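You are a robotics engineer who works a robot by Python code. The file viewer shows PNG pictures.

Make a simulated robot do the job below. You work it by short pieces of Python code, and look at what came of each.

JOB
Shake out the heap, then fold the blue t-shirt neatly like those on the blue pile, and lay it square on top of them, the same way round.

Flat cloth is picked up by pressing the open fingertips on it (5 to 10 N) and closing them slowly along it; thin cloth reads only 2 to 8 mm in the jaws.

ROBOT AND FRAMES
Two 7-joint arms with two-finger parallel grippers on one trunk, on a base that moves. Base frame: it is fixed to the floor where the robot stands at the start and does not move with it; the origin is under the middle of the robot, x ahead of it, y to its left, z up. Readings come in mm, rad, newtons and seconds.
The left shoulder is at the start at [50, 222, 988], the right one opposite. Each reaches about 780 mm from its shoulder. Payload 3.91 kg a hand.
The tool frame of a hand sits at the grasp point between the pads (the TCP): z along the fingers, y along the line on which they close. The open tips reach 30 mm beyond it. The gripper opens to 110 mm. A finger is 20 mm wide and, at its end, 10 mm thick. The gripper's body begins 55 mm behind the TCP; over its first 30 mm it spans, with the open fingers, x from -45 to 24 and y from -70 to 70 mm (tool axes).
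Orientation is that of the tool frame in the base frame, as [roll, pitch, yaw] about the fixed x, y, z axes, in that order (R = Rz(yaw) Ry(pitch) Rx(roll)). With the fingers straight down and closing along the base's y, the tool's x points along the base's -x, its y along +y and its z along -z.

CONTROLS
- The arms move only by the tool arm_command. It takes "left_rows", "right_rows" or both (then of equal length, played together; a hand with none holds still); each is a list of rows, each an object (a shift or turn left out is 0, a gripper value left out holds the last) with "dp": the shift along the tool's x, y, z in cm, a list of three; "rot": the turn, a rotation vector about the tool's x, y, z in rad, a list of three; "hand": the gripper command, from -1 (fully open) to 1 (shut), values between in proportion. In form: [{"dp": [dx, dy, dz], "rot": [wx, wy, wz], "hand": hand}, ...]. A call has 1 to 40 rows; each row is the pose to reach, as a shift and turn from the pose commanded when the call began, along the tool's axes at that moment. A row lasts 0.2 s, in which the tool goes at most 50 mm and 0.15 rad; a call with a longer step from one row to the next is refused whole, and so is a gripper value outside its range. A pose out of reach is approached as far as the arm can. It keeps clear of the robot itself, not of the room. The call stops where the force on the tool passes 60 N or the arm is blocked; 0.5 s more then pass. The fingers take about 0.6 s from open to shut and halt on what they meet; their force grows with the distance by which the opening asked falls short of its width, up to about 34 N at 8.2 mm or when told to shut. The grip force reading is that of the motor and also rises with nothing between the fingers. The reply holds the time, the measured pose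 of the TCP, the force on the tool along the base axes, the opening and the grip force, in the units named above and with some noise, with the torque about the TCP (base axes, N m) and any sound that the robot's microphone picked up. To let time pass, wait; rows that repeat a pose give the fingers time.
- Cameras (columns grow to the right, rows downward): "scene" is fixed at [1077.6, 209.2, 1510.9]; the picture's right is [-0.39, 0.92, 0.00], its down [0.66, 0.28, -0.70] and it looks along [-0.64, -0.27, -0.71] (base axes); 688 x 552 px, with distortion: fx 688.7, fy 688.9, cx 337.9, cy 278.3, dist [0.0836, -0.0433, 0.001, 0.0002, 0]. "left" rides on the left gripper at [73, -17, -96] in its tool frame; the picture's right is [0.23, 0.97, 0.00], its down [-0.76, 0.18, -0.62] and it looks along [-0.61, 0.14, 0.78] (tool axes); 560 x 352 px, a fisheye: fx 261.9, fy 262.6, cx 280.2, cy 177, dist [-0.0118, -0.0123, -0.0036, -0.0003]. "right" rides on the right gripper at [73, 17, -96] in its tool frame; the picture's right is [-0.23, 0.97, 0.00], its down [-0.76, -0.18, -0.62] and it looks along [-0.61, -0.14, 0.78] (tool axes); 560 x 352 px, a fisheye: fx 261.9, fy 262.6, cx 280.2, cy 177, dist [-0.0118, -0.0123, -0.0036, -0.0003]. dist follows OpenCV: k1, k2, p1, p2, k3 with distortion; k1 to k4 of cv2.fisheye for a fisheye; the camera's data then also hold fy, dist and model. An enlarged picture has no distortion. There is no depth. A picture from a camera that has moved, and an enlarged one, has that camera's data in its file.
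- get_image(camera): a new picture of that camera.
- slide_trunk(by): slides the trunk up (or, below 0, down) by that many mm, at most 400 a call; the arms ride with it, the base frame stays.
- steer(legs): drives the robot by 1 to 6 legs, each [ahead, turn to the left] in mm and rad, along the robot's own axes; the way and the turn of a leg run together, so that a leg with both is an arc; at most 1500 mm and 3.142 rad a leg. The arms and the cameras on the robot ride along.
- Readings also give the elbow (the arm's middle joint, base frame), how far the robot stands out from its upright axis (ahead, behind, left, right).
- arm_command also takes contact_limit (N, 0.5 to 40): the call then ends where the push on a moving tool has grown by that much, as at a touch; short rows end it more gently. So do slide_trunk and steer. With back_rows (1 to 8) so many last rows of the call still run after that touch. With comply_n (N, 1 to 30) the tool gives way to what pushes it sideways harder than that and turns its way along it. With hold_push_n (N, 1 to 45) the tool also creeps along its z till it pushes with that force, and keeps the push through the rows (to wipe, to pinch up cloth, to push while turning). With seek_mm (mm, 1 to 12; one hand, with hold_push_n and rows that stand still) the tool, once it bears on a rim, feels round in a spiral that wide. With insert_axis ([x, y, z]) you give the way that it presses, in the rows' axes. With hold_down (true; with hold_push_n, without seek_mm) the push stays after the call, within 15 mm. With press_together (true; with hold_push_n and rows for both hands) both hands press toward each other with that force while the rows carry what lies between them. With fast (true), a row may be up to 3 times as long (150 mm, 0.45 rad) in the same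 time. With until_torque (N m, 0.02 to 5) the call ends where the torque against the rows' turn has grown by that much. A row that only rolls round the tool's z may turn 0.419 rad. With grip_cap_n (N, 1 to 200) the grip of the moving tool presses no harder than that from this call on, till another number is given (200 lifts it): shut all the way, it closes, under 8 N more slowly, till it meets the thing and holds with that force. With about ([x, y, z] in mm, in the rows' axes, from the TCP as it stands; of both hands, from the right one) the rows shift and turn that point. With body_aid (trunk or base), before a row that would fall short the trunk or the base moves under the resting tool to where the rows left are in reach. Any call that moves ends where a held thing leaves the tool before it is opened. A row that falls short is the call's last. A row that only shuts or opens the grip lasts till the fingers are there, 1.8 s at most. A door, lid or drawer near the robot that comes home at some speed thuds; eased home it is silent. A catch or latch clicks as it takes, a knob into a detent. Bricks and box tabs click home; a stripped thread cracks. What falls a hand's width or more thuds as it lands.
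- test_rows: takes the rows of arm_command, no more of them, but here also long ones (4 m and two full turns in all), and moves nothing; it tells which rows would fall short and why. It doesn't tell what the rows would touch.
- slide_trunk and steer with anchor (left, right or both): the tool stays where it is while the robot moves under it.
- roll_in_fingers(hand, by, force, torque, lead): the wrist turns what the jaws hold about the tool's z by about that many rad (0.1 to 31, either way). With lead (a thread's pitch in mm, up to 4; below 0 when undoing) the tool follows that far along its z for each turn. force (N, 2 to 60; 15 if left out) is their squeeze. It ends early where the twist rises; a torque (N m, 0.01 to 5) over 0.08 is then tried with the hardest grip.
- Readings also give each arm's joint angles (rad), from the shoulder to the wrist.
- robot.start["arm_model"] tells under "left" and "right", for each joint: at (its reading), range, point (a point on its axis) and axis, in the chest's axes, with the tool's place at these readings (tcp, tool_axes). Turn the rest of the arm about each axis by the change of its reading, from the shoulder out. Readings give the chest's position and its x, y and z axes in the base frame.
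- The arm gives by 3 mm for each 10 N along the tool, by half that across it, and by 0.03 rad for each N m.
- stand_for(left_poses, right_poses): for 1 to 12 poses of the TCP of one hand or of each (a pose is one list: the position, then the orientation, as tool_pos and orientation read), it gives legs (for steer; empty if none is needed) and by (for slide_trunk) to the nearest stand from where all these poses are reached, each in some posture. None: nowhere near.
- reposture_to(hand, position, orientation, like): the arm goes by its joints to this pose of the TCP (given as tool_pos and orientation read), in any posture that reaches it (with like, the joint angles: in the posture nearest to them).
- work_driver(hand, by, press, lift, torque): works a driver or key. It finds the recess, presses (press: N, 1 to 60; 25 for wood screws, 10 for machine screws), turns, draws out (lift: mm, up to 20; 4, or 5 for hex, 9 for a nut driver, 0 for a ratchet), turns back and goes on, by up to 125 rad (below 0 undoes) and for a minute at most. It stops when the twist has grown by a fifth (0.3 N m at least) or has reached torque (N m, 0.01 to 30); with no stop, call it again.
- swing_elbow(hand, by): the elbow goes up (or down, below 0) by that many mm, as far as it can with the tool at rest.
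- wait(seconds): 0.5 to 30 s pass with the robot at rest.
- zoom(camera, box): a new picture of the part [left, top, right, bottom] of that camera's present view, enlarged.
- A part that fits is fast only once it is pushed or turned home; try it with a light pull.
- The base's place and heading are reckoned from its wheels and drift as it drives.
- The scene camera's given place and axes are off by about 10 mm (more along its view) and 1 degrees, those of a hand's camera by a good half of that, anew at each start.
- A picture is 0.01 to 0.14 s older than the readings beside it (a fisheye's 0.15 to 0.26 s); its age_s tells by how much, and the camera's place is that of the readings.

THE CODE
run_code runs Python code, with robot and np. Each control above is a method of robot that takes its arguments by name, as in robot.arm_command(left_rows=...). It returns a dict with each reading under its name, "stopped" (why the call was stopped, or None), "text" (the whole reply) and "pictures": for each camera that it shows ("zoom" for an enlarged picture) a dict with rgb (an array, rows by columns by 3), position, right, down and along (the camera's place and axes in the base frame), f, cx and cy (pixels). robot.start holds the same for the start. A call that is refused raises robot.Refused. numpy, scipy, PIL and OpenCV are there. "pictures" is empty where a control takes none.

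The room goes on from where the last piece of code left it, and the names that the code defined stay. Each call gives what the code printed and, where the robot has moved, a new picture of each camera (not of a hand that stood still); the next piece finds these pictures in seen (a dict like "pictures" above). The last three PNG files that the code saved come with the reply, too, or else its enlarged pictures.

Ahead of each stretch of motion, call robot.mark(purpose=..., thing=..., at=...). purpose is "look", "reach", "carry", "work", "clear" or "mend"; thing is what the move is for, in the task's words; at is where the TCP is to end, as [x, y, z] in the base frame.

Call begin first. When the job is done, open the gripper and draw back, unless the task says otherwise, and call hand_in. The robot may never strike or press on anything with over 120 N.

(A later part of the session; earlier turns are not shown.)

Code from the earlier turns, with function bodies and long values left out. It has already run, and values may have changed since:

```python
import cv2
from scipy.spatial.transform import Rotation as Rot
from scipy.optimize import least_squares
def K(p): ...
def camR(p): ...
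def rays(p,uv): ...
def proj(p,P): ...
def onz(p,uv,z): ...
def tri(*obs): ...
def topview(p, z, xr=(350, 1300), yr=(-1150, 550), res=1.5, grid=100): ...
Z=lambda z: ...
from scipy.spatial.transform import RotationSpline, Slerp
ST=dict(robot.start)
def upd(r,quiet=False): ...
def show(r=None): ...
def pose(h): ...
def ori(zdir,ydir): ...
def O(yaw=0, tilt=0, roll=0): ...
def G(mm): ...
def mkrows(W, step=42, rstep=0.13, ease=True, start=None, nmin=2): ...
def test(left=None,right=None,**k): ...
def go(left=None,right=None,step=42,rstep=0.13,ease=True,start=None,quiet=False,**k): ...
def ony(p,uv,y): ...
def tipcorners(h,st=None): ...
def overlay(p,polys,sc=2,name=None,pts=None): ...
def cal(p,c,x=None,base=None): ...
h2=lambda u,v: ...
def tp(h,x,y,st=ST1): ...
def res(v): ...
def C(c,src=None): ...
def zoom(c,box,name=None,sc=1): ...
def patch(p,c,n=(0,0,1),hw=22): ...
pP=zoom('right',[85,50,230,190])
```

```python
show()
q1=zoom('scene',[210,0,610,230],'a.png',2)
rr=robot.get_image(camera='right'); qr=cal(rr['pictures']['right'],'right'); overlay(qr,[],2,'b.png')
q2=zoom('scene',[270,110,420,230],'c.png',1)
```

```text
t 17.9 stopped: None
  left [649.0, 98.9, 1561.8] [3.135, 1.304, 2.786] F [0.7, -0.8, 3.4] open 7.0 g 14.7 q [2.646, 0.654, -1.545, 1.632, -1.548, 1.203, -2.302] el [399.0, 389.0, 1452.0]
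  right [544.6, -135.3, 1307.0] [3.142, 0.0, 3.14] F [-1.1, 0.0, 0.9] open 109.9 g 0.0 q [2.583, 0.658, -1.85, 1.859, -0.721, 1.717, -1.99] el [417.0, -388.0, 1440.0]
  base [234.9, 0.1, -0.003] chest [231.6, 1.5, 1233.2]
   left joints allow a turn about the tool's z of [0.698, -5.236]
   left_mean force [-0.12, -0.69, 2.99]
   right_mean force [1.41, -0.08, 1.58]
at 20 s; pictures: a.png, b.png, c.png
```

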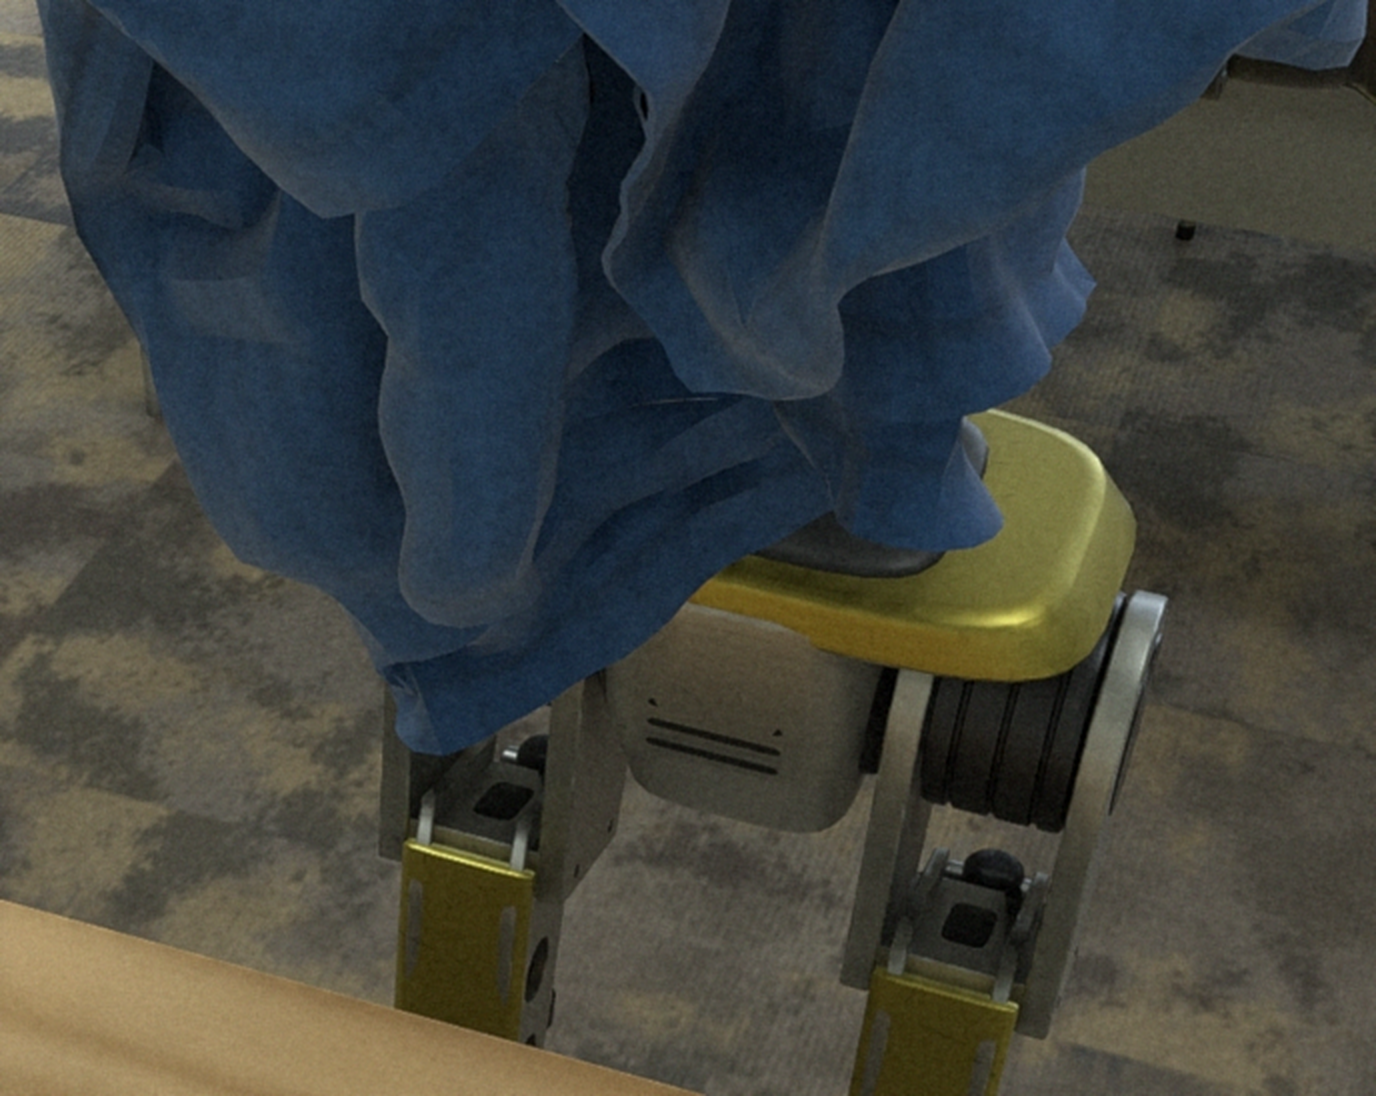

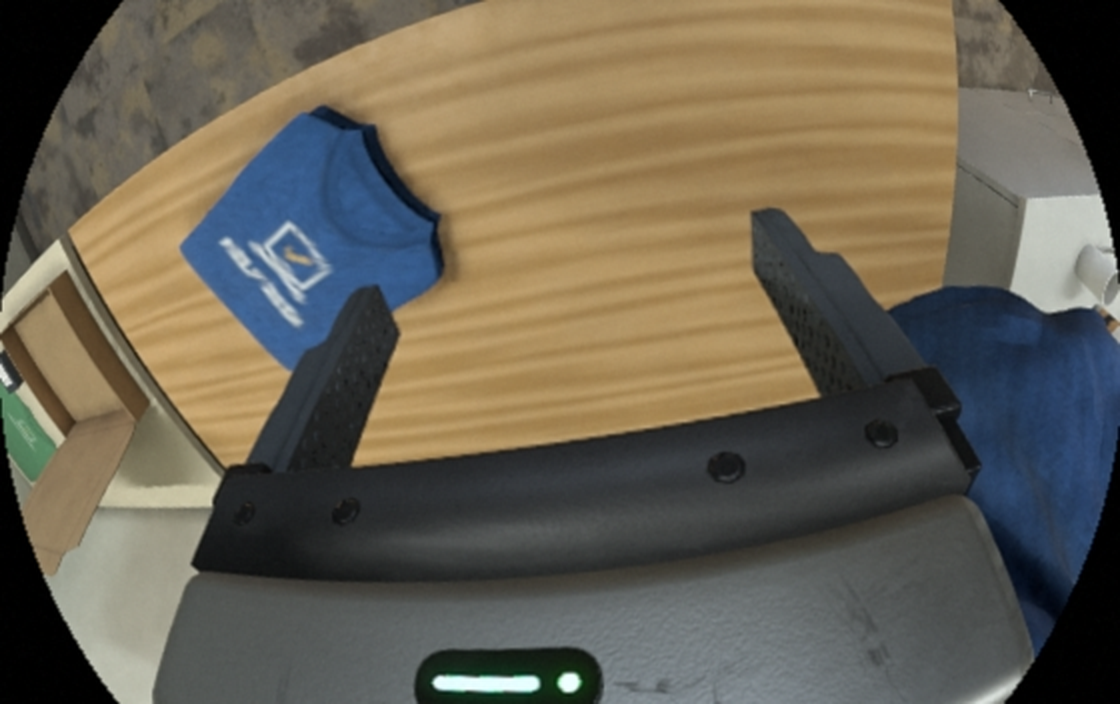

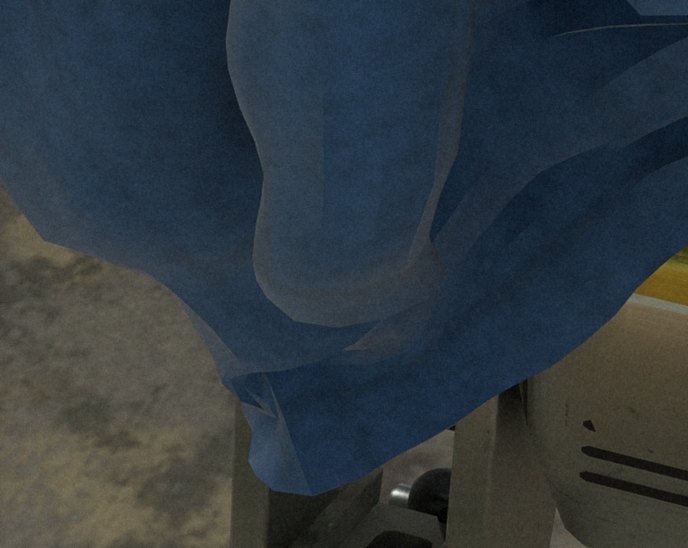

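```python
AM=robot.start['arm_model']
def fk(h,q):
    m=AM[h]; R=np.eye(3); t=np.zeros(3); pts=[]
    for i in range(7):
        a=np.array(m['axis'][i]); p=np.array(m['point'][i]); pts.append(R@p+t)
        Ri=Rot.from_rotvec(a*(q[i]-m['at'][i])).as_matrix(); t=R@(p-Ri@p)+t; R=R@Ri
    return R@np.array(m['tcp'])+t, Rot.from_matrix(R@np.array(m['tool_axes']).T), np.array(pts)
def chest(): return np.array(ST['chest position']),Rot.from_matrix(np.array(ST['chest axes']).T)
def ik(h,p,R,q0=None,ch=None,margin=0.05):
    c,Rc=ch or chest(); p=Rc.inv().apply(np.array(p,float)-c); R=Rc.inv()*R
    q0=np.array(ST[h+'_joint angles'] if q0 is None else q0); rg=np.array(AM[h]['range'])
    def f(q):
        a,b,_=fk(h,q); return np.r_[a-p,300*(b*R.inv()).as_rotvec(),1.0*(q-q0)]
    s_=least_squares(f,np.clip(q0,rg[:,0]+margin+1e-3,rg[:,1]-margin-1e-3),bounds=(rg[:,0]+margin,rg[:,1]-margin))
    return s_.x, float(np.linalg.norm(s_.fun[:6])), Rc.apply(fk(h,s_.x)[2])+c
print(fk('left',ST['left_joint angles'])[0]+chest()[0])
WR=[((620,-230,1200),O(20,25),80),((590,-260,1060),O(50,60),80),((570,-230,1020),O(65,90),80)]
test(right=WR)
q=None
for w in WR:
    q,e,pts=ik('right',w[0],w[1],q); print(q,e,pts[3],pts[5])
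```

```text
[ 649.293   98.786 1561.167]
17 rows: right hand would fall short: row 9, 10, 11, 12, 13, 14, 15, 16, 17 (row 9: joint 7 at its end (1 is at the shoulder); short by 3.0 mm and 0.017 rad; another posture of the arm reaches the last pose; with body_aid the robot looks for a place from which the rows are in reach)
[ 2.435  1.164 -2.001  2.206 -1.356  1.338 -2.479] 0.006116035043536389 [ 374.646 -487.039 1330.013] [ 544.564 -257.448 1372.212]
[ 0.086  1.949 -0.653  2.311 -2.714 -0.248 -2.217] 0.048118447076660166 [ 288.321 -501.89  1332.71 ] [ 484.187 -386.037 1154.997]
[-0.026  1.504 -0.74   2.005 -2.791 -0.804 -2.553] 0.004981740002550225 [ 294.9   -516.864 1199.672] [ 489.698 -402.194 1020.029]
at 20 s; pictures: scene
```

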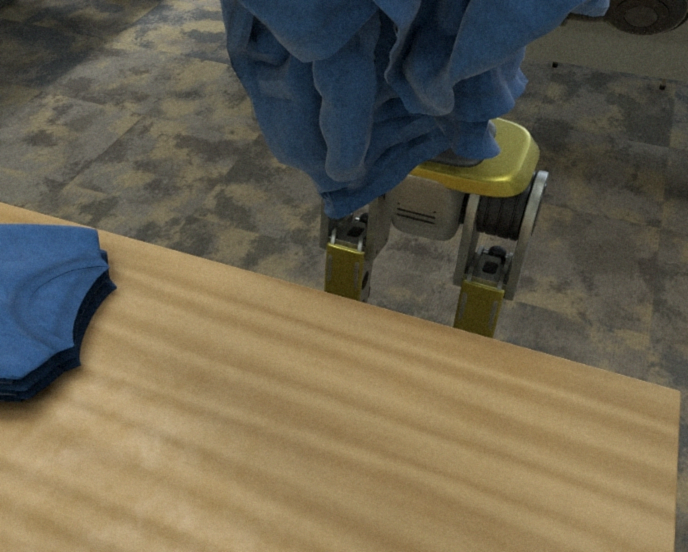

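```python
def follow(h,W,q0=None,start=None,ch=None,verbose=True,n=6):
    p,R=start or pose(h); q=np.array(ST[h+'_joint angles'] if q0 is None else q0); worst=0
    for w in W:
        p1=np.array(w[0],float); sl=Slerp([0,1],Rot.concatenate([R,w[1]]))
        for t in np.linspace(0,1,n+1)[1:]:
            q,e,pts=ik(h,p+(p1-p)*t,sl(t),q,ch); worst=max(worst,e)
        p,R=p1,w[1]
        if verbose: print('   ',q.round(2),round(e,1),'el',pts[3].round(),'wr',pts[5].round())
    return q,worst
for WR in ([((620,-230,1200),O(20,25,30),80),((600,-260,1100),O(50,60,60),80),((600,-240,1100),O(80,90,90),80)],
           [((620,-230,1200),O(20,25,60),80),((590,-260,1100),O(50,60,120),80),((570,-230,1100),O(65,95,179),80)],
           [((620,-230,1200),O(10,25),80),((640,-260,1060),O(30,60),80),((570,-230,1020),O(55,85),80)],
           [((560,-260,1150),O(20,25),80),((520,-260,1000),O(40,60),80),((520,-200,980),O(55,85),80)]):
    test(right=WR); follow('right',WR)
```

```text
17 rows: right hand would fall short: row 13, 14, 15, 16, 17 (row 13: joint 3, 7 at its end (1 is at the shoulder); short by 1.0 mm and 0.052 rad; another posture of the arm reaches the last pose; with body_aid the robot looks for a place from which the rows are in reach)
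    [ 2.48  1.16 -2.05  2.21 -1.35  1.32 -1.96] 0.0 el [ 372. -486. 1335.] wr [ 545. -257. 1372.]
    [ 2.32  1.88 -2.36  2.31 -1.27  0.72 -2.67] 0.0 el [ 234. -508. 1170.] wr [ 494. -386. 1195.]
    [ 2.45  1.96 -2.52  2.11 -0.47  1.03 -2.95] 72.4 el [ 229. -501. 1145.] wr [ 510. -436. 1157.]
24 rows: every row is in reach
    [ 2.55  1.14 -2.13  2.21 -1.33  1.29 -1.44] 0.0 el [ 368. -484. 1343.] wr [ 545. -257. 1372.]
    [ 2.38  1.95 -2.38  2.34 -1.31  0.78 -1.6 ] 0.0 el [ 223. -502. 1152.] wr [ 484. -386. 1195.]
    [ 1.98  1.73 -2.52  2.15  0.24  0.77 -2.31] 0.0 el [ 254. -516. 1204.] wr [ 490. -402. 1083.]
16 rows: every row is in reach
    [ 2.46  1.12 -2.02  2.22 -1.4   1.37 -2.26] 0.0 el [ 380. -481. 1340.] wr [ 541. -244. 1372.]
    [ 2.1   1.66 -2.41  2.36 -2.34  0.39 -2.56] 0.0 el [ 276. -518. 1213.] wr [ 498. -342. 1155.]
    [ 1.41  1.61 -2.22  2.15 -2.51 -0.61 -2.81] 0.0 el [ 283. -519. 1220.] wr [ 461. -385. 1037.]
16 rows: right hand would fall short: row 7, 8, 9, 10, 11, 12, 13, 14, 15, 16 (row 7: joint 4 at its end (1 is at the shoulder); short by 23.0 mm and 0.087 rad; another posture of the arm reaches the last pose; with body_aid the robot looks for a place from which the rows are in reach)
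    [ 2.43  1.47 -2.03  2.46 -1.47  1.41 -2.49] 0.9 el [ 318. -515. 1263.] wr [ 485. -288. 1323.]
    [ 1.2   1.91 -1.99  2.46 -2.34 -0.04 -2.95] 2.5 el [ 201. -507. 1256.] wr [ 395. -368. 1093.]
    [ 1.53  1.63 -2.52  2.21 -2.53 -0.63 -2.95] 23.9 el [ 273. -519. 1217.] wr [ 418. -372. 1015.]
at 20 s; pictures: scene
```

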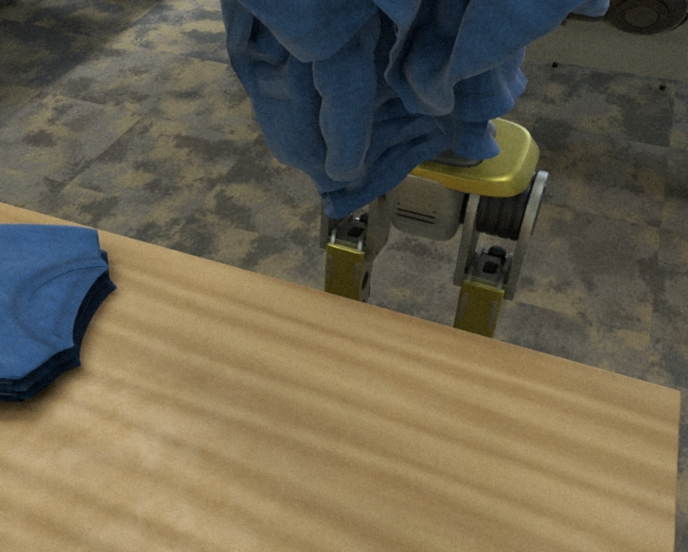

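```python
def rel(h,p,R=None,hand=None,start=None):
    p0,R0=start or pose(h); R=R0 if R is None else R
    row={'dp':(R0.inv().apply(np.array(p,float)-p0)/10).round(4).tolist(),'rot':(R0.inv()*R).as_rotvec().round(5).tolist()}
    if hand is not None: row['hand']=G(hand)
    return row
WR=[((580,-230,1270),O(45,55),80)]
test(right=WR); follow('right',WR)
rr_=mkrows({'right':WR})['right_rows']
pl,Rl=pose('left')
up=lambda: rel('left',pl+[0,0,70],O(-20,85)); dn=lambda: rel('left',pl+[0,0,-70],O(-20,62))
L=[up(),up(),dn(),dn(),up(),up(),dn(),dn(),up(),up(),dn(),dn(),rel('left',pl),rel('left',pl)]
Rr=rr_+[rr_[-1]]*(len(L)-len(rr_))
print(len(L),len(Rr),robot.test_rows(left_rows=L,right_rows=Rr)['text'])
robot.mark(purpose='work',thing='heap: shake it out',at=pl.tolist())
r=upd(robot.arm_command(left_rows=L,right_rows=Rr,fast=True))
upd(robot.wait(seconds=1.5),True)
```

```text
11 rows: every row is in reach
    [ 0.69  1.16  0.16  2.34 -1.36  1.48 -2.94] 0.0 el [ 370. -495. 1157.] wr [ 470. -340. 1379.]
14 14 every row is in reach
t 26.5 stopped: None
  left [649.4, 99.5, 1560.8] [3.121, 1.304, 2.775] F [-1.7, 0.8, 1.4] open 7.0 g 15.7 q [2.635, 0.654, -1.531, 1.637, -1.564, 1.215, -2.299] el [402.0, 389.0, 1451.0]
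  right [579.5, -229.6, 1269.5] [3.133, 0.96, -2.365] F [2.0, -0.5, -3.4] open 81.0 g 0.1 q [0.712, 1.1, 0.176, 2.337, -1.384, 1.548, -2.922] el [382.0, -488.0, 1146.0]
  base [234.9, 0.0, -0.003] chest [231.4, 2.0, 1233.3]
   left joints allow a turn about the tool's z of [0.698, -5.236]
   right joints allow a turn about the tool's z of [5.934, 0.0]
at 28 s; pictures: scene, right
```

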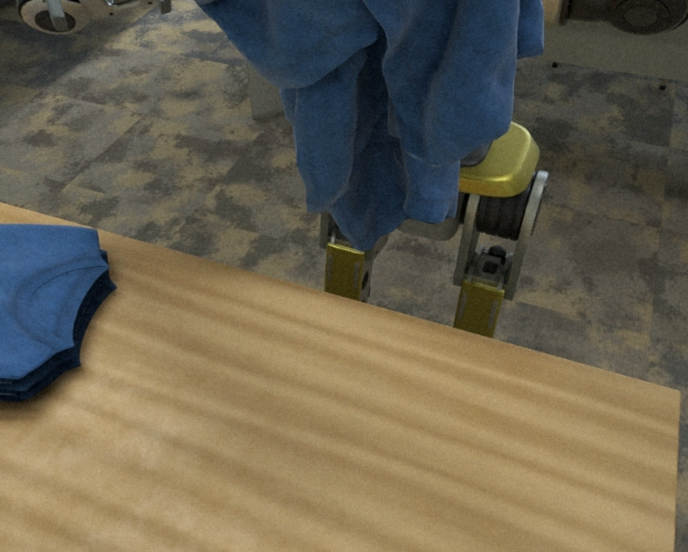

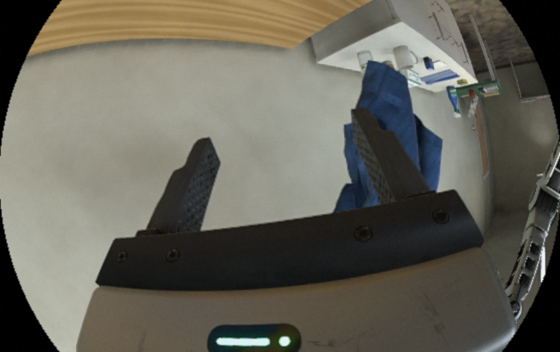

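```python
def gam(a,g=0.65): return (255*(a/255.)**g).astype(np.uint8)
def virt(p,target,hfov=40,size=(900,900),g=0.65,up=(0,0,1)):
    al=np.array(target,float)-p['position']; al/=np.linalg.norm(al); ri=np.cross(al,up); ri/=np.linalg.norm(ri); dn=np.cross(al,ri)
    f=size[0]/2/np.tan(np.radians(hfov/2)); v=dict(position=p['position'],right=ri,down=dn,along=al,f=f,cx=size[0]/2,cy=size[1]/2)
    U,V=np.meshgrid(np.arange(size[0]),np.arange(size[1]))
    D=((U.ravel()-v['cx'])/f)[:,None]*ri+((V.ravel()-v['cy'])/f)[:,None]*dn+al
    u=proj(p,p['position']+500*D).astype(np.float32); u[(D@p['along'])<0.02]=-100
    v['rgb']=gam(cv2.remap(p['rgb'],u[:,0].reshape(U.shape),u[:,1].reshape(U.shape),cv2.INTER_CUBIC),g); return v
def save(p,name,g=1.0,sc=1,pts=None):
    q=dict(p); q['rgb']=gam(p['rgb'],g); overlay(q,[],sc,name,pts)
def vzoom(c,target,hfov,size=(900,900),g=0.65,tiles=2,up=(0,0,1)):
    # level view of a hand camera, put together from enlarged tiles
    full=cal(robot.get_image(camera=c)['pictures'][c],c); v=virt(full,target,hfov,size,1.0,up)
    H,W=full['rgb'].shape[:2]; out=v['rgb'].copy()
    for i in range(tiles):
        for j in range(tiles):
            u0,u1=j*size[0]//tiles,(j+1)*size[0]//tiles; v0,v1=i*size[1]//tiles,(i+1)*size[1]//tiles
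            cs=np.array([(a,b) for a in np.linspace(u0,u1,5) for b in np.linspace(v0,v1,5)])
            uu=proj(full,v['position']+500*rays(v,cs)); uu=uu[uu[:,0]>-500]
            if not len(uu): continue
            box=[max(0,uu[:,0].min()-2),max(0,uu[:,1].min()-2),min(W,uu[:,0].max()+3),min(H,uu[:,1].max()+3)]
            if box[2]-box[0]<8 or box[3]-box[1]<8: continue
            try: z=zoom(c,box)
            except Exception as e: print(e); continue
            if z['f']<full['f']*0.9: continue
            U,V=np.meshgrid(np.arange(u0,u1),np.arange(v0,v1)); D=rays(v,np.c_[U.ravel(),V.ravel()])
            u=proj(z,v['position']+500*D).astype(np.float32); h_,w_=z['rgb'].shape[:2]
            ok=((u[:,0]>1)&(u[:,0]<w_-2)&(u[:,1]>1)&(u[:,1]<h_-2)&(D@z['along']>0.05)).reshape(U.shape)
            t=cv2.remap(z['rgb'],u[:,0].reshape(U.shape),u[:,1].reshape(U.shape),cv2.INTER_CUBIC)
            out[v0:v1,u0:u1][ok]=t[ok]
    v['rgb']=gam(out,g); return v
v1=vzoom('right',(670,90,1230),42,(900,1100),tiles=3); save(v1,'a.png')
q1=zoom('scene',[260,50,530,265]); save(q1,'b.png',0.6,2)
q2=zoom('scene',[190,0,550,120]); save(q2,'c.png',0.6,2)
```

```text
at 31 s; pictures: a.png, b.png, c.png
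```

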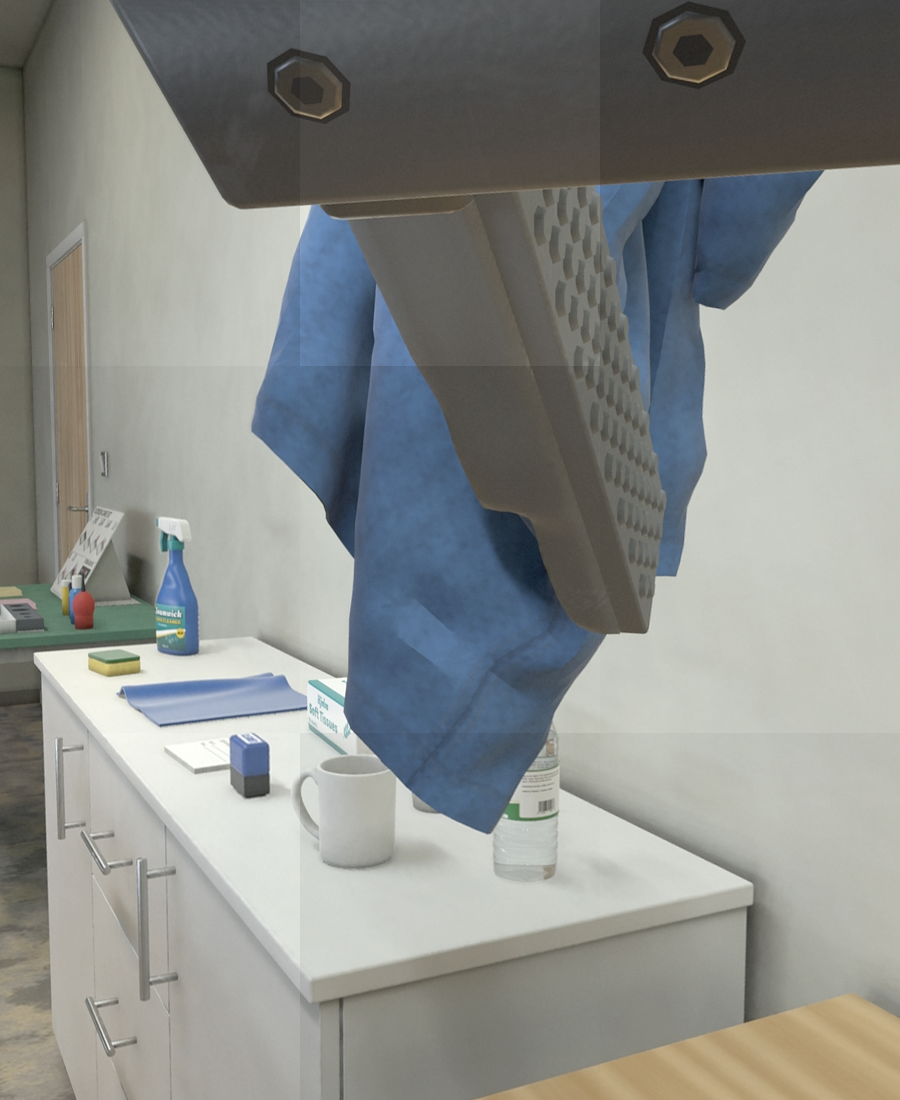

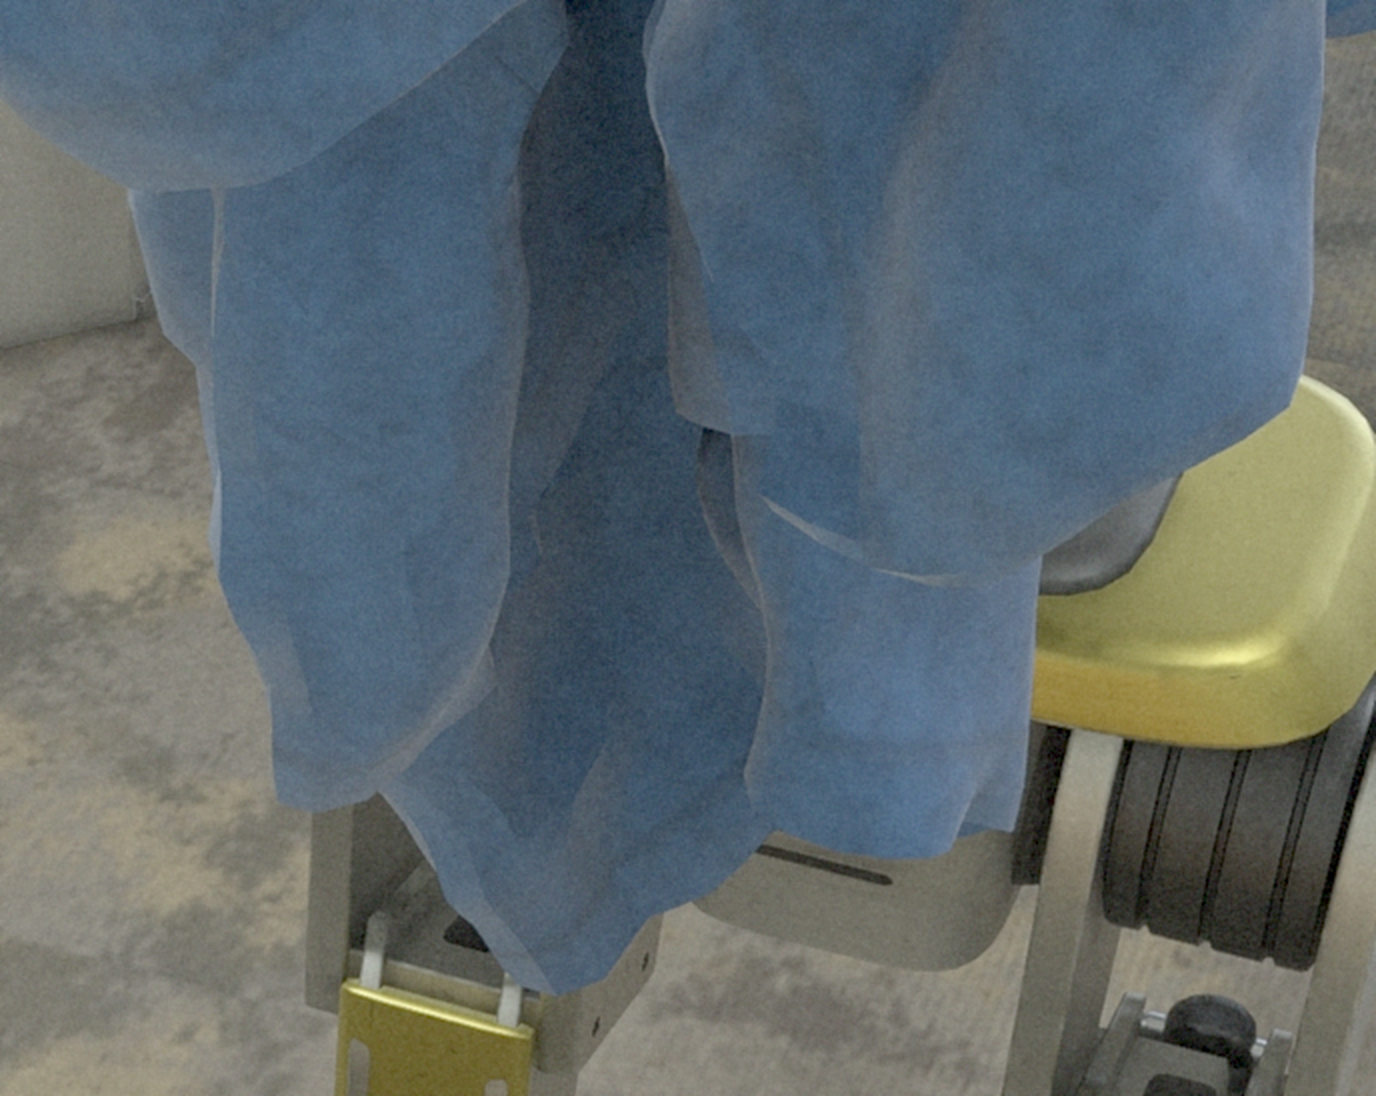

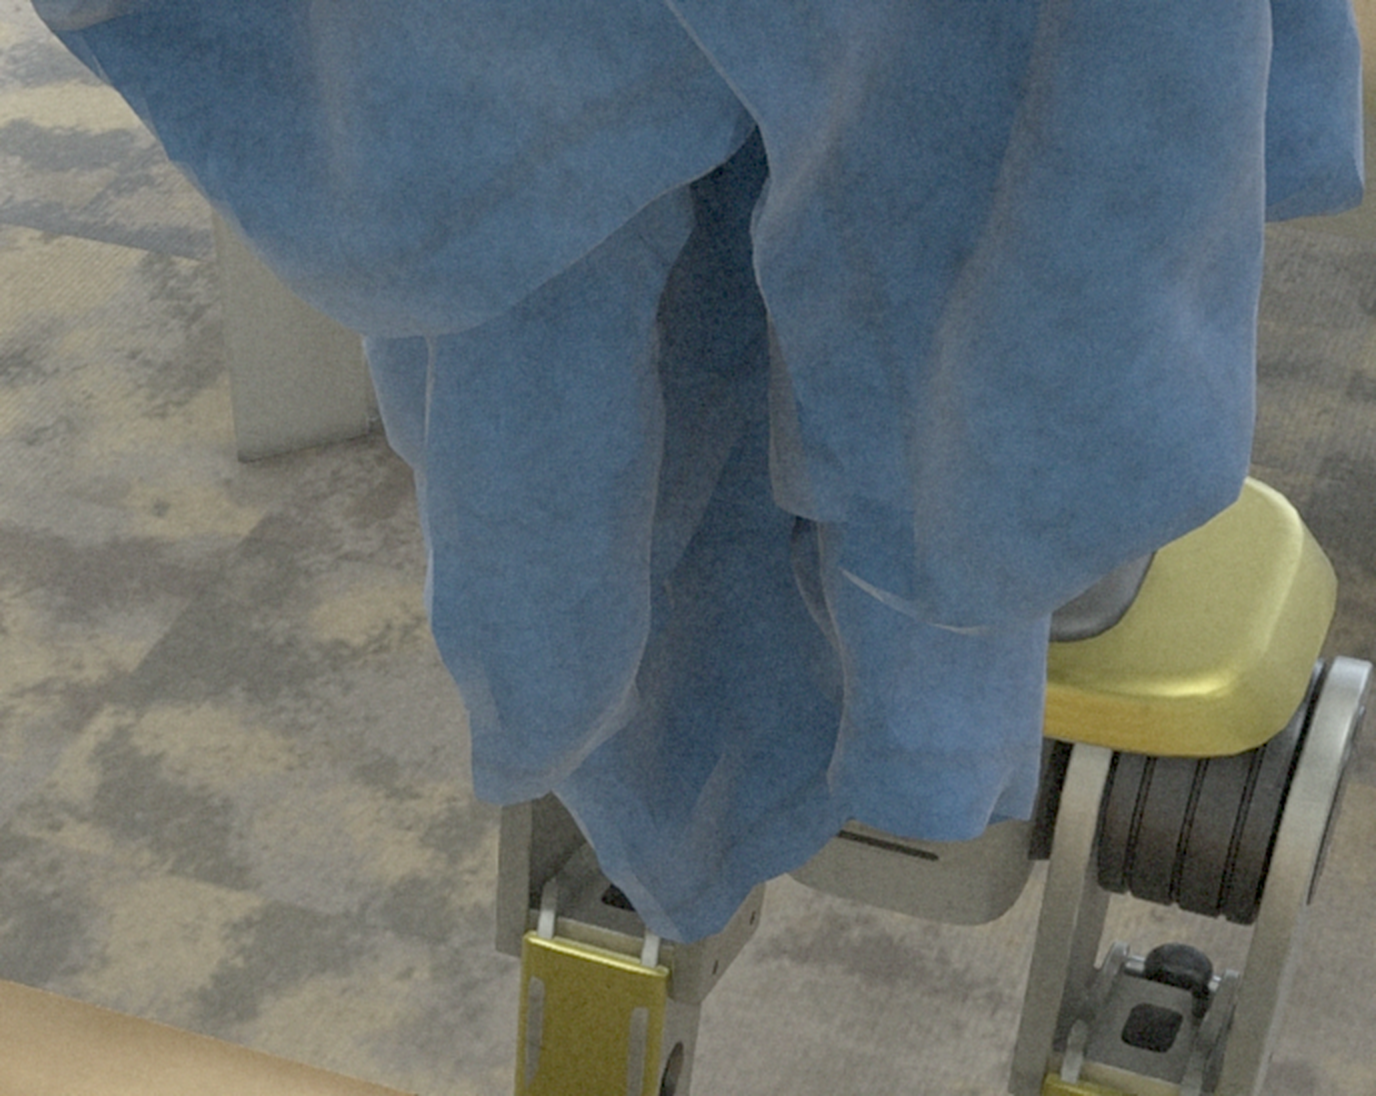

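```python
print('corner',tri((v1,(490,833)),(q1,h2(555,993))))
print('p2',tri((v1,(678,575)),(q1,h2(280,800))), tri((v1,(345,715)),(q1,h2(380,795))),tri((v1,(252,430)),(q2,h2(1360,205))),tri((v1,(720,308)),(q2,h2(400,335))))
lf=cal(robot.get_image(camera='left')['pictures']['left'],'left'); save(lf,'a.png',0.6,2)
zl2=zoom('left',[0,0,560,200]); save(zl2,'b.png',0.6,2)
zz=zoom('right',[345,50,420,125]); save(virt(zz,(660,60,1130),18,(900,900),0.75),'c.png')
```

```text
corner (array([ 670.5,   60.9, 1130.7]), [1.7, 1.7])
p2 (array([ 740.4,   45.5, 1222.2]), [1.3, 1.3]) (array([ 631.4,   34.6, 1165.1]), [28.4, 28.4]) (array([ 610.3,  164.2, 1284.8]), [10.5, 10.5]) (array([ 753.5,   41.9, 1320.2]), [2.4, 2.4])
at 31 s; pictures: a.png, b.png, c.png
```

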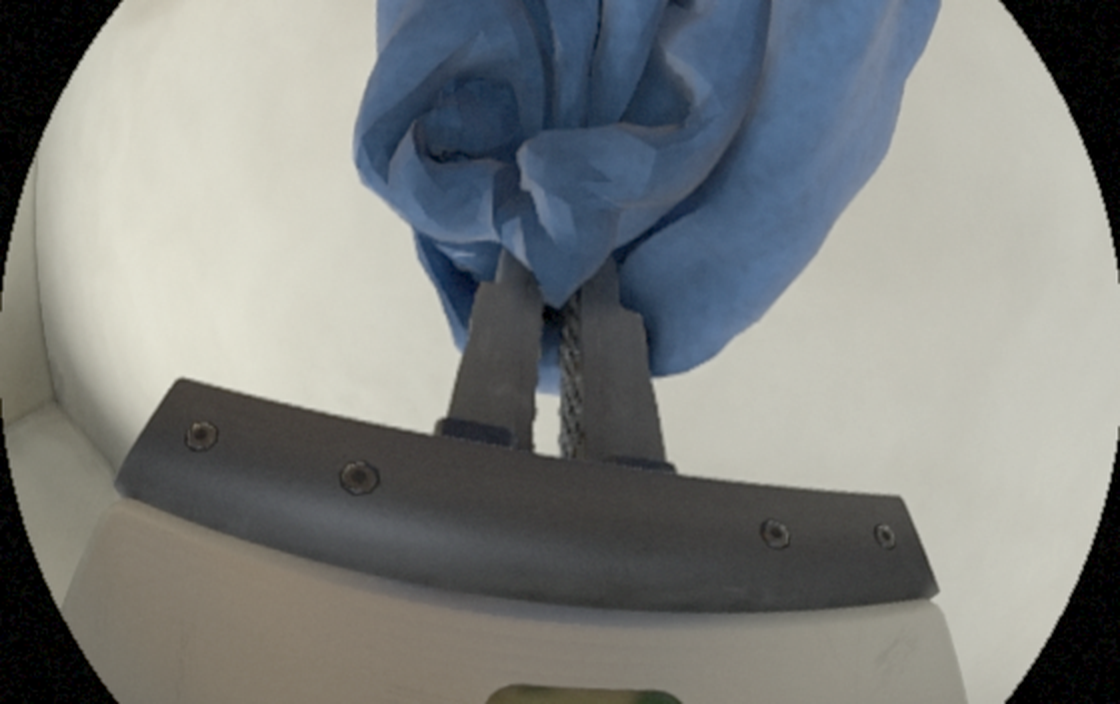

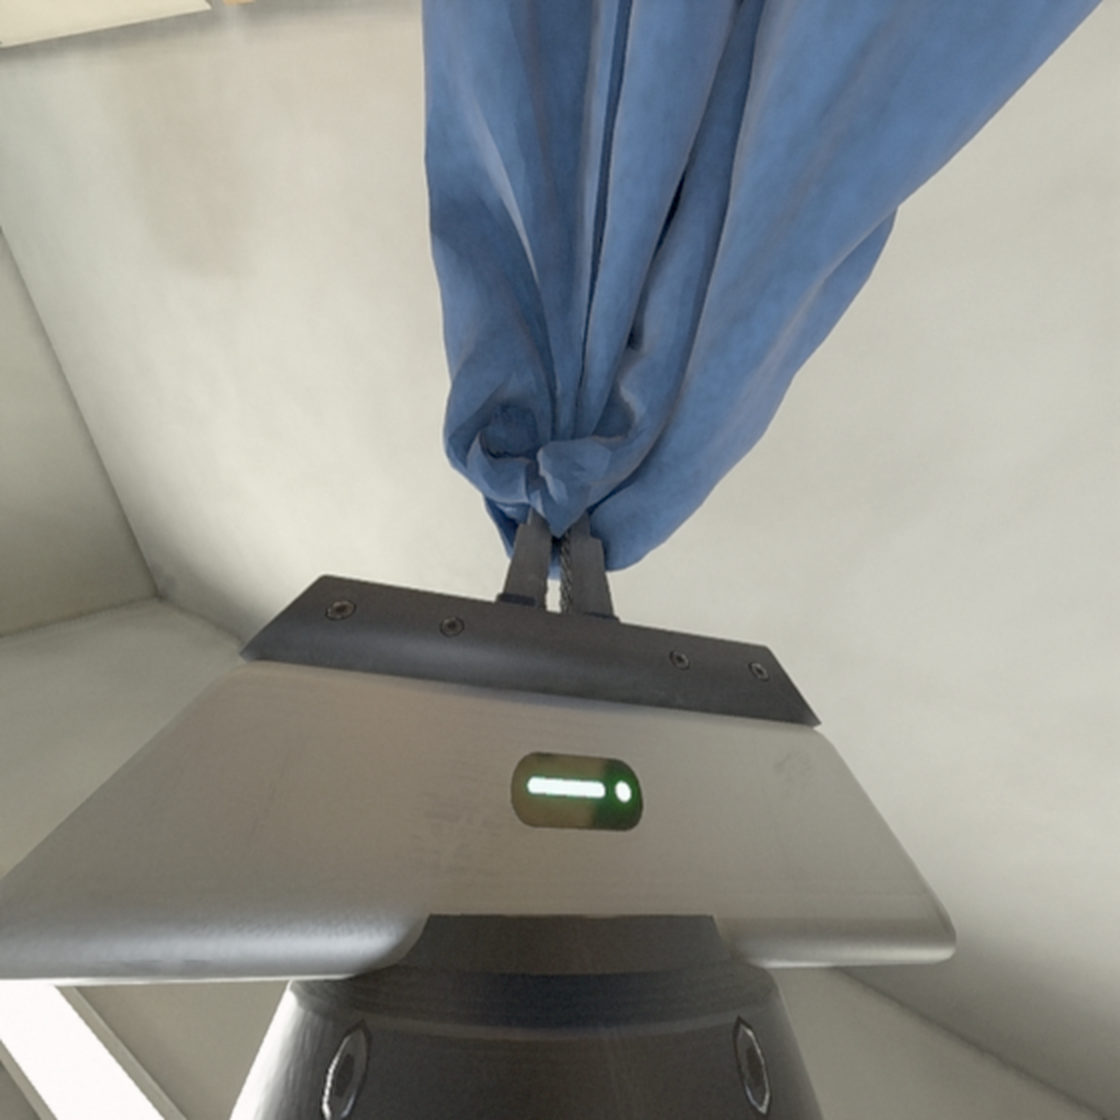

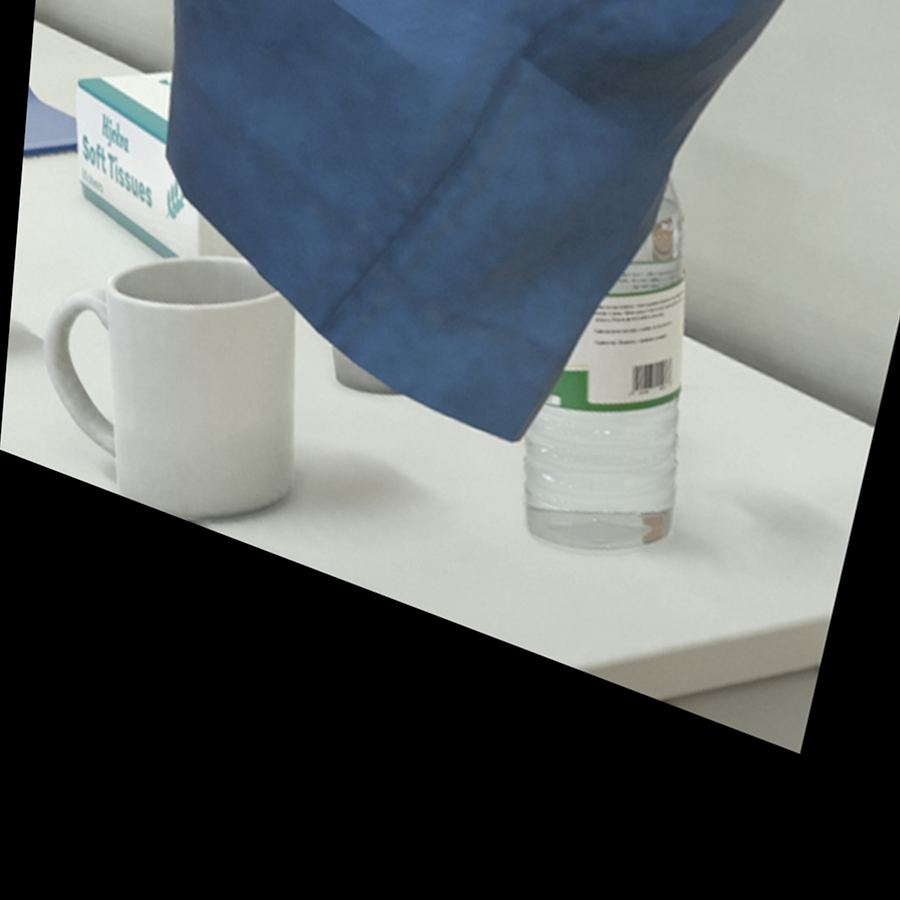

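```python
def epi(pa,uva,pb,poly):
    # point on a polyline in picture b nearest to the ray of picture a
    poly=np.array(poly,float); best=None
    for i in range(len(poly)-1):
        for t in np.linspace(0,1,30):
            uv=poly[i]*(1-t)+poly[i+1]*t; X,e=tri((pa,uva),(pb,uv))
            if best is None or e[0]<best[1]: best=(X,e[0],uv.round())
    return best
pr=[h2(*x) for x in [(555,993),(600,980),(655,915),(715,890),(770,830),(860,855),(950,850),(1010,830)]]
plf=[h2(*x) for x in [(555,993),(445,900),(380,795),(280,800)]]
for uv in[(450,815),(410,790),(345,715)]: print(uv,epi(v1,uv,q1,pr))
for uv in[(555,720),(600,640)]: print(uv,epi(v1,uv,q1,plf))
WR=[((555,-60,1210),O(25,62),90),((585,45,1180),O(20,68),90),((655,72,1152),O(20,68),90)]
test(right=WR); follow('right',WR)
```

```text
(450, 815) (array([ 660.5,   70.1, 1135.1]), 0.1, array([310., 477.]))
(410, 790) (array([ 649.3,   80.6, 1143. ]), 0.1, array([352., 447.]))
(345, 715) (array([ 640.6,  125. , 1162.6]), 0.1, array([495., 418.]))
(555, 720) (array([ 698.3,   60. , 1168.6]), 0.1, array([241., 466.]))
(600, 640) (array([ 728.6,   77.4, 1193.6]), 0.1, array([260., 482.]))
11 rows: right hand would fall short: row 2, 3, 4, 5, 6, 7, 8, 9, 10, 11 (row 2: joint 4 at its end (1 is at the shoulder); short by 14.0 mm and 0.035 rad; another posture of the arm reaches the last pose; with body_aid the robot looks for a place from which the rows are in reach)
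    [ 2.07  0.62 -1.51  2.46 -2.04  1.39 -1.59] 59.9 el [ 503. -378. 1356.] wr [ 447.  -95. 1338.]
    [ 1.91  0.18 -1.7   2.41 -2.51  1.69 -1.2 ] 0.0 el [ 562. -254. 1330.] wr [ 419.  -15. 1251.]
    [ 1.84  0.17 -1.81  2.16 -2.65  1.47 -1.28] 0.0 el [ 568. -253. 1307.] wr [ 489.   12. 1223.]
at 31 s; pictures: scene
```

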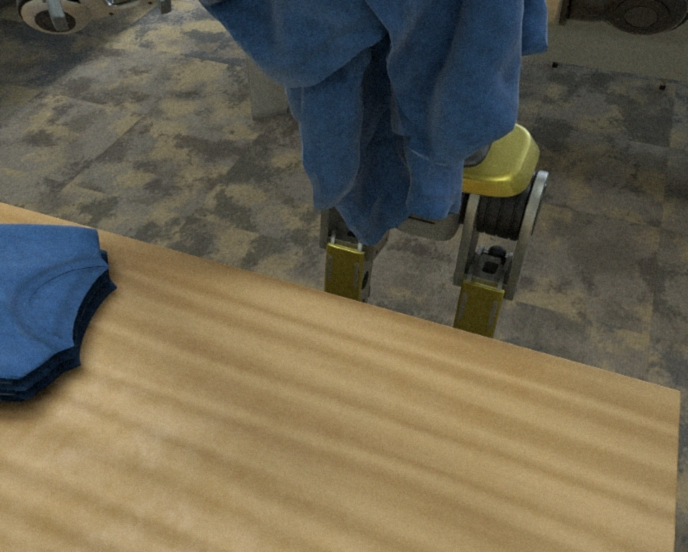

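```python
WR=[((640,-120,1185),O(42,66),100),((615,30,1165),O(38,72),105)]
r=test(right=WR+[((665,84,1150),O(38,72),105)]); follow('right',WR)
if 'every row' in r['text']:
    robot.mark(purpose='reach',thing='hem corner of the blue t-shirt',at=[665,84,1150])
    go(right=WR)
    v2=vzoom('right',(665,85,1200),60,(900,900),tiles=2); save(v2,'a.png')
```

```text
11 rows: right hand would fall short: row 10, 11 (row 10: joint 5 at its end (1 is at the shoulder); short by 23.0 mm and 0.0 rad; another posture of the arm reaches the last pose; with body_aid the robot looks for a place from which the rows are in reach)
    [ 0.61  0.81 -0.32  2.46 -2.13  1.23 -2.77] 0.7 el [ 417. -431. 1072.] wr [ 512. -236. 1262.]
    [ 1.54  0.56 -1.56  2.44 -2.81  1.25 -1.7 ] 5.1 el [ 544. -361. 1225.] wr [ 474.  -81. 1229.]
at 31 s; pictures: scene
```

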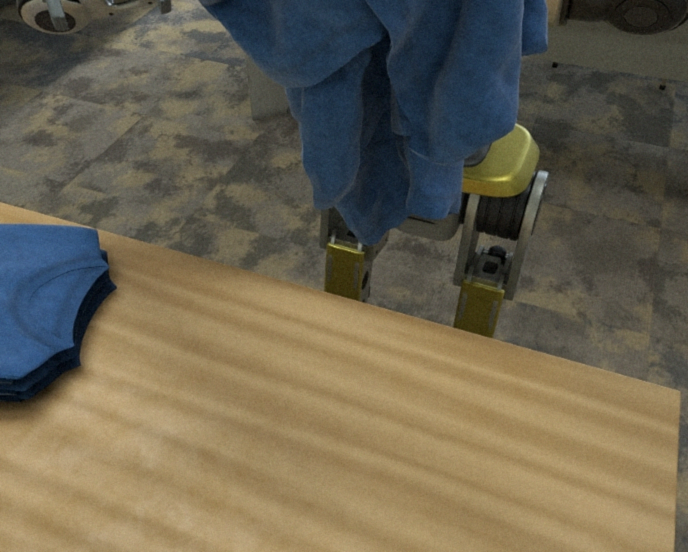

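```python
def tq(left=None,right=None,**k):
    W={h:w for h,w in(('left',left),('right',right)) if w}
    rows=mkrows(W,**k); n=len(list(rows.values())[0])
    if n>40: rows={a:[b[int(i)] for i in np.linspace(0,n-1,40).round()] for a,b in rows.items()}
    t=robot.test_rows(**rows)['text']
    return f'{n} '+('OK' if 'every row' in t else t[:170])
tg=np.array([665,84,1150.])
for yaw in (35,45,55,65):
    for tilt in (45,55,62,70):
        R=O(yaw,tilt); pre=tg-80*np.array([np.cos(np.radians(yaw)),np.sin(np.radians(yaw)),-0.1])
        WR=[((640,-120,1195),O((45+yaw)/2,(55+tilt)/2),100),(pre,R,105),(tg,R,105)]
        q,e=follow('right',WR,verbose=False,n=3)
        print(yaw,tilt,q.round(2),round(e),tq(right=WR))
```

```text
35 45 [ 1.18  0.11 -1.03  1.96 -2.47  1.68 -2.32] 0 11 OK
35 55 [ 1.06  0.13 -1.02  2.06 -2.67  1.59 -2.34] 0 11 OK
35 62 [ 1.    0.17 -1.05  2.11 -2.81  1.49 -2.32] 5 11 OK
35 70 [ 1.72  0.32 -1.77  2.16 -2.81  1.16 -1.5 ] 16 11 right hand would fall short: row 6, 7 (row 6: joint 4 at its end (1 is at the shoulder); short by 10.0 mm and 0.017 rad; another posture of the arm reaches the last pose;
45 45 [ 1.14  0.15 -0.97  1.96 -2.36  1.59 -2.51] 0 11 OK
45 55 [ 1.01  0.18 -0.95  2.06 -2.54  1.47 -2.54] 0 11 OK
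45 62 [ 0.91  0.18 -0.92  2.11 -2.67  1.38 -2.58] 0 11 OK
45 70 [ 0.8   0.2  -0.91  2.15 -2.8   1.24 -2.6 ] 6 11 OK
55 45 [ 1.12  0.18 -0.92  1.93 -2.24  1.51 -2.72] 0 10 OK
55 55 [ 0.99  0.21 -0.88  2.02 -2.37  1.38 -2.75] 0 10 OK
55 62 [ 0.88  0.22 -0.84  2.07 -2.47  1.28 -2.79] 0 10 OK
55 70 [ 0.74  0.21 -0.79  2.11 -2.56  1.15 -2.87] 0 10 OK
65 45 [ 1.16  0.23 -0.94  1.88 -2.06  1.4  -2.89] 0 10 OK
65 55 [ 1.17  0.36 -1.04  1.96 -2.08  1.13 -2.84] 0 10 OK
65 62 [ 1.21  0.46 -1.16  2.01 -2.13  0.89 -2.76] 1 10 OK
65 70 [ 1.23  0.53 -1.27  2.04 -2.26  0.67 -2.64] 2 10 OK
at 31 s; pictures: scene
```

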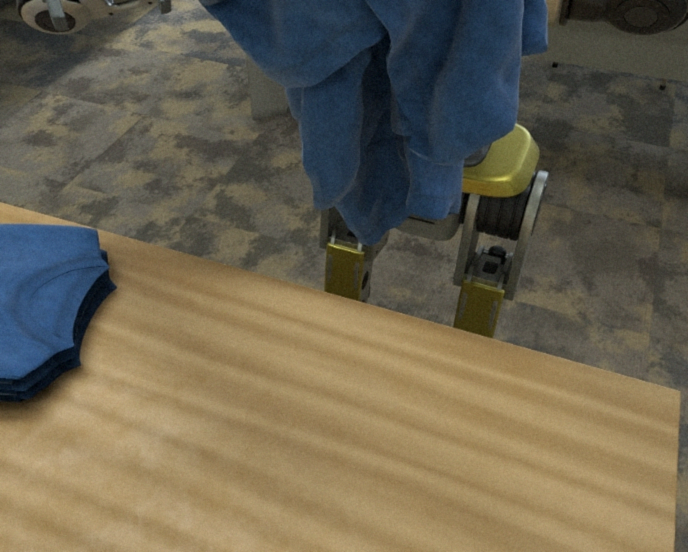

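```python
R=O(50,66); pre=tg-70*np.array([np.cos(np.radians(50)),np.sin(np.radians(50)),-0.15])
robot.mark(purpose='reach',thing='hem corner of the blue t-shirt',at=tg.tolist())
go(right=[((640,-120,1195),O(47,60),100),(pre,R,108)])
v2=vzoom('right',(665,85,1190),70,(900,900),tiles=2); save(v2,'a.png',pts=[tg,(649,81,1143),(670,61,1131)])
q1=zoom('scene',[260,50,530,265]); save(q1,'b.png',0.6,1,pts=[tg,(649,81,1143),(670,61,1131)])
```

```text
t 33.0 stopped: None
  left [649.4, 99.3, 1560.3] [3.124, 1.313, 2.773] F [-2.4, -0.3, 1.0] open 7.0 g 14.8 q [2.634, 0.661, -1.529, 1.644, -1.567, 1.206, -2.295] el [402.0, 391.0, 1449.0]
  right [620.5, 30.2, 1160.4] [3.142, 1.15, -2.267] F [0.6, -2.3, -3.2] open 108.0 g 0.1 q [0.805, 0.386, -0.812, 2.374, -2.541, 1.335, -2.623] el [493.0, -320.0, 1048.0]
  base [234.9, 0.1, -0.003] chest [231.7, 1.5, 1233.1]
   right joints allow a turn about the tool's z of [1.745, -1.745]
at 34 s; pictures: scene, right, a.png, b.png
```

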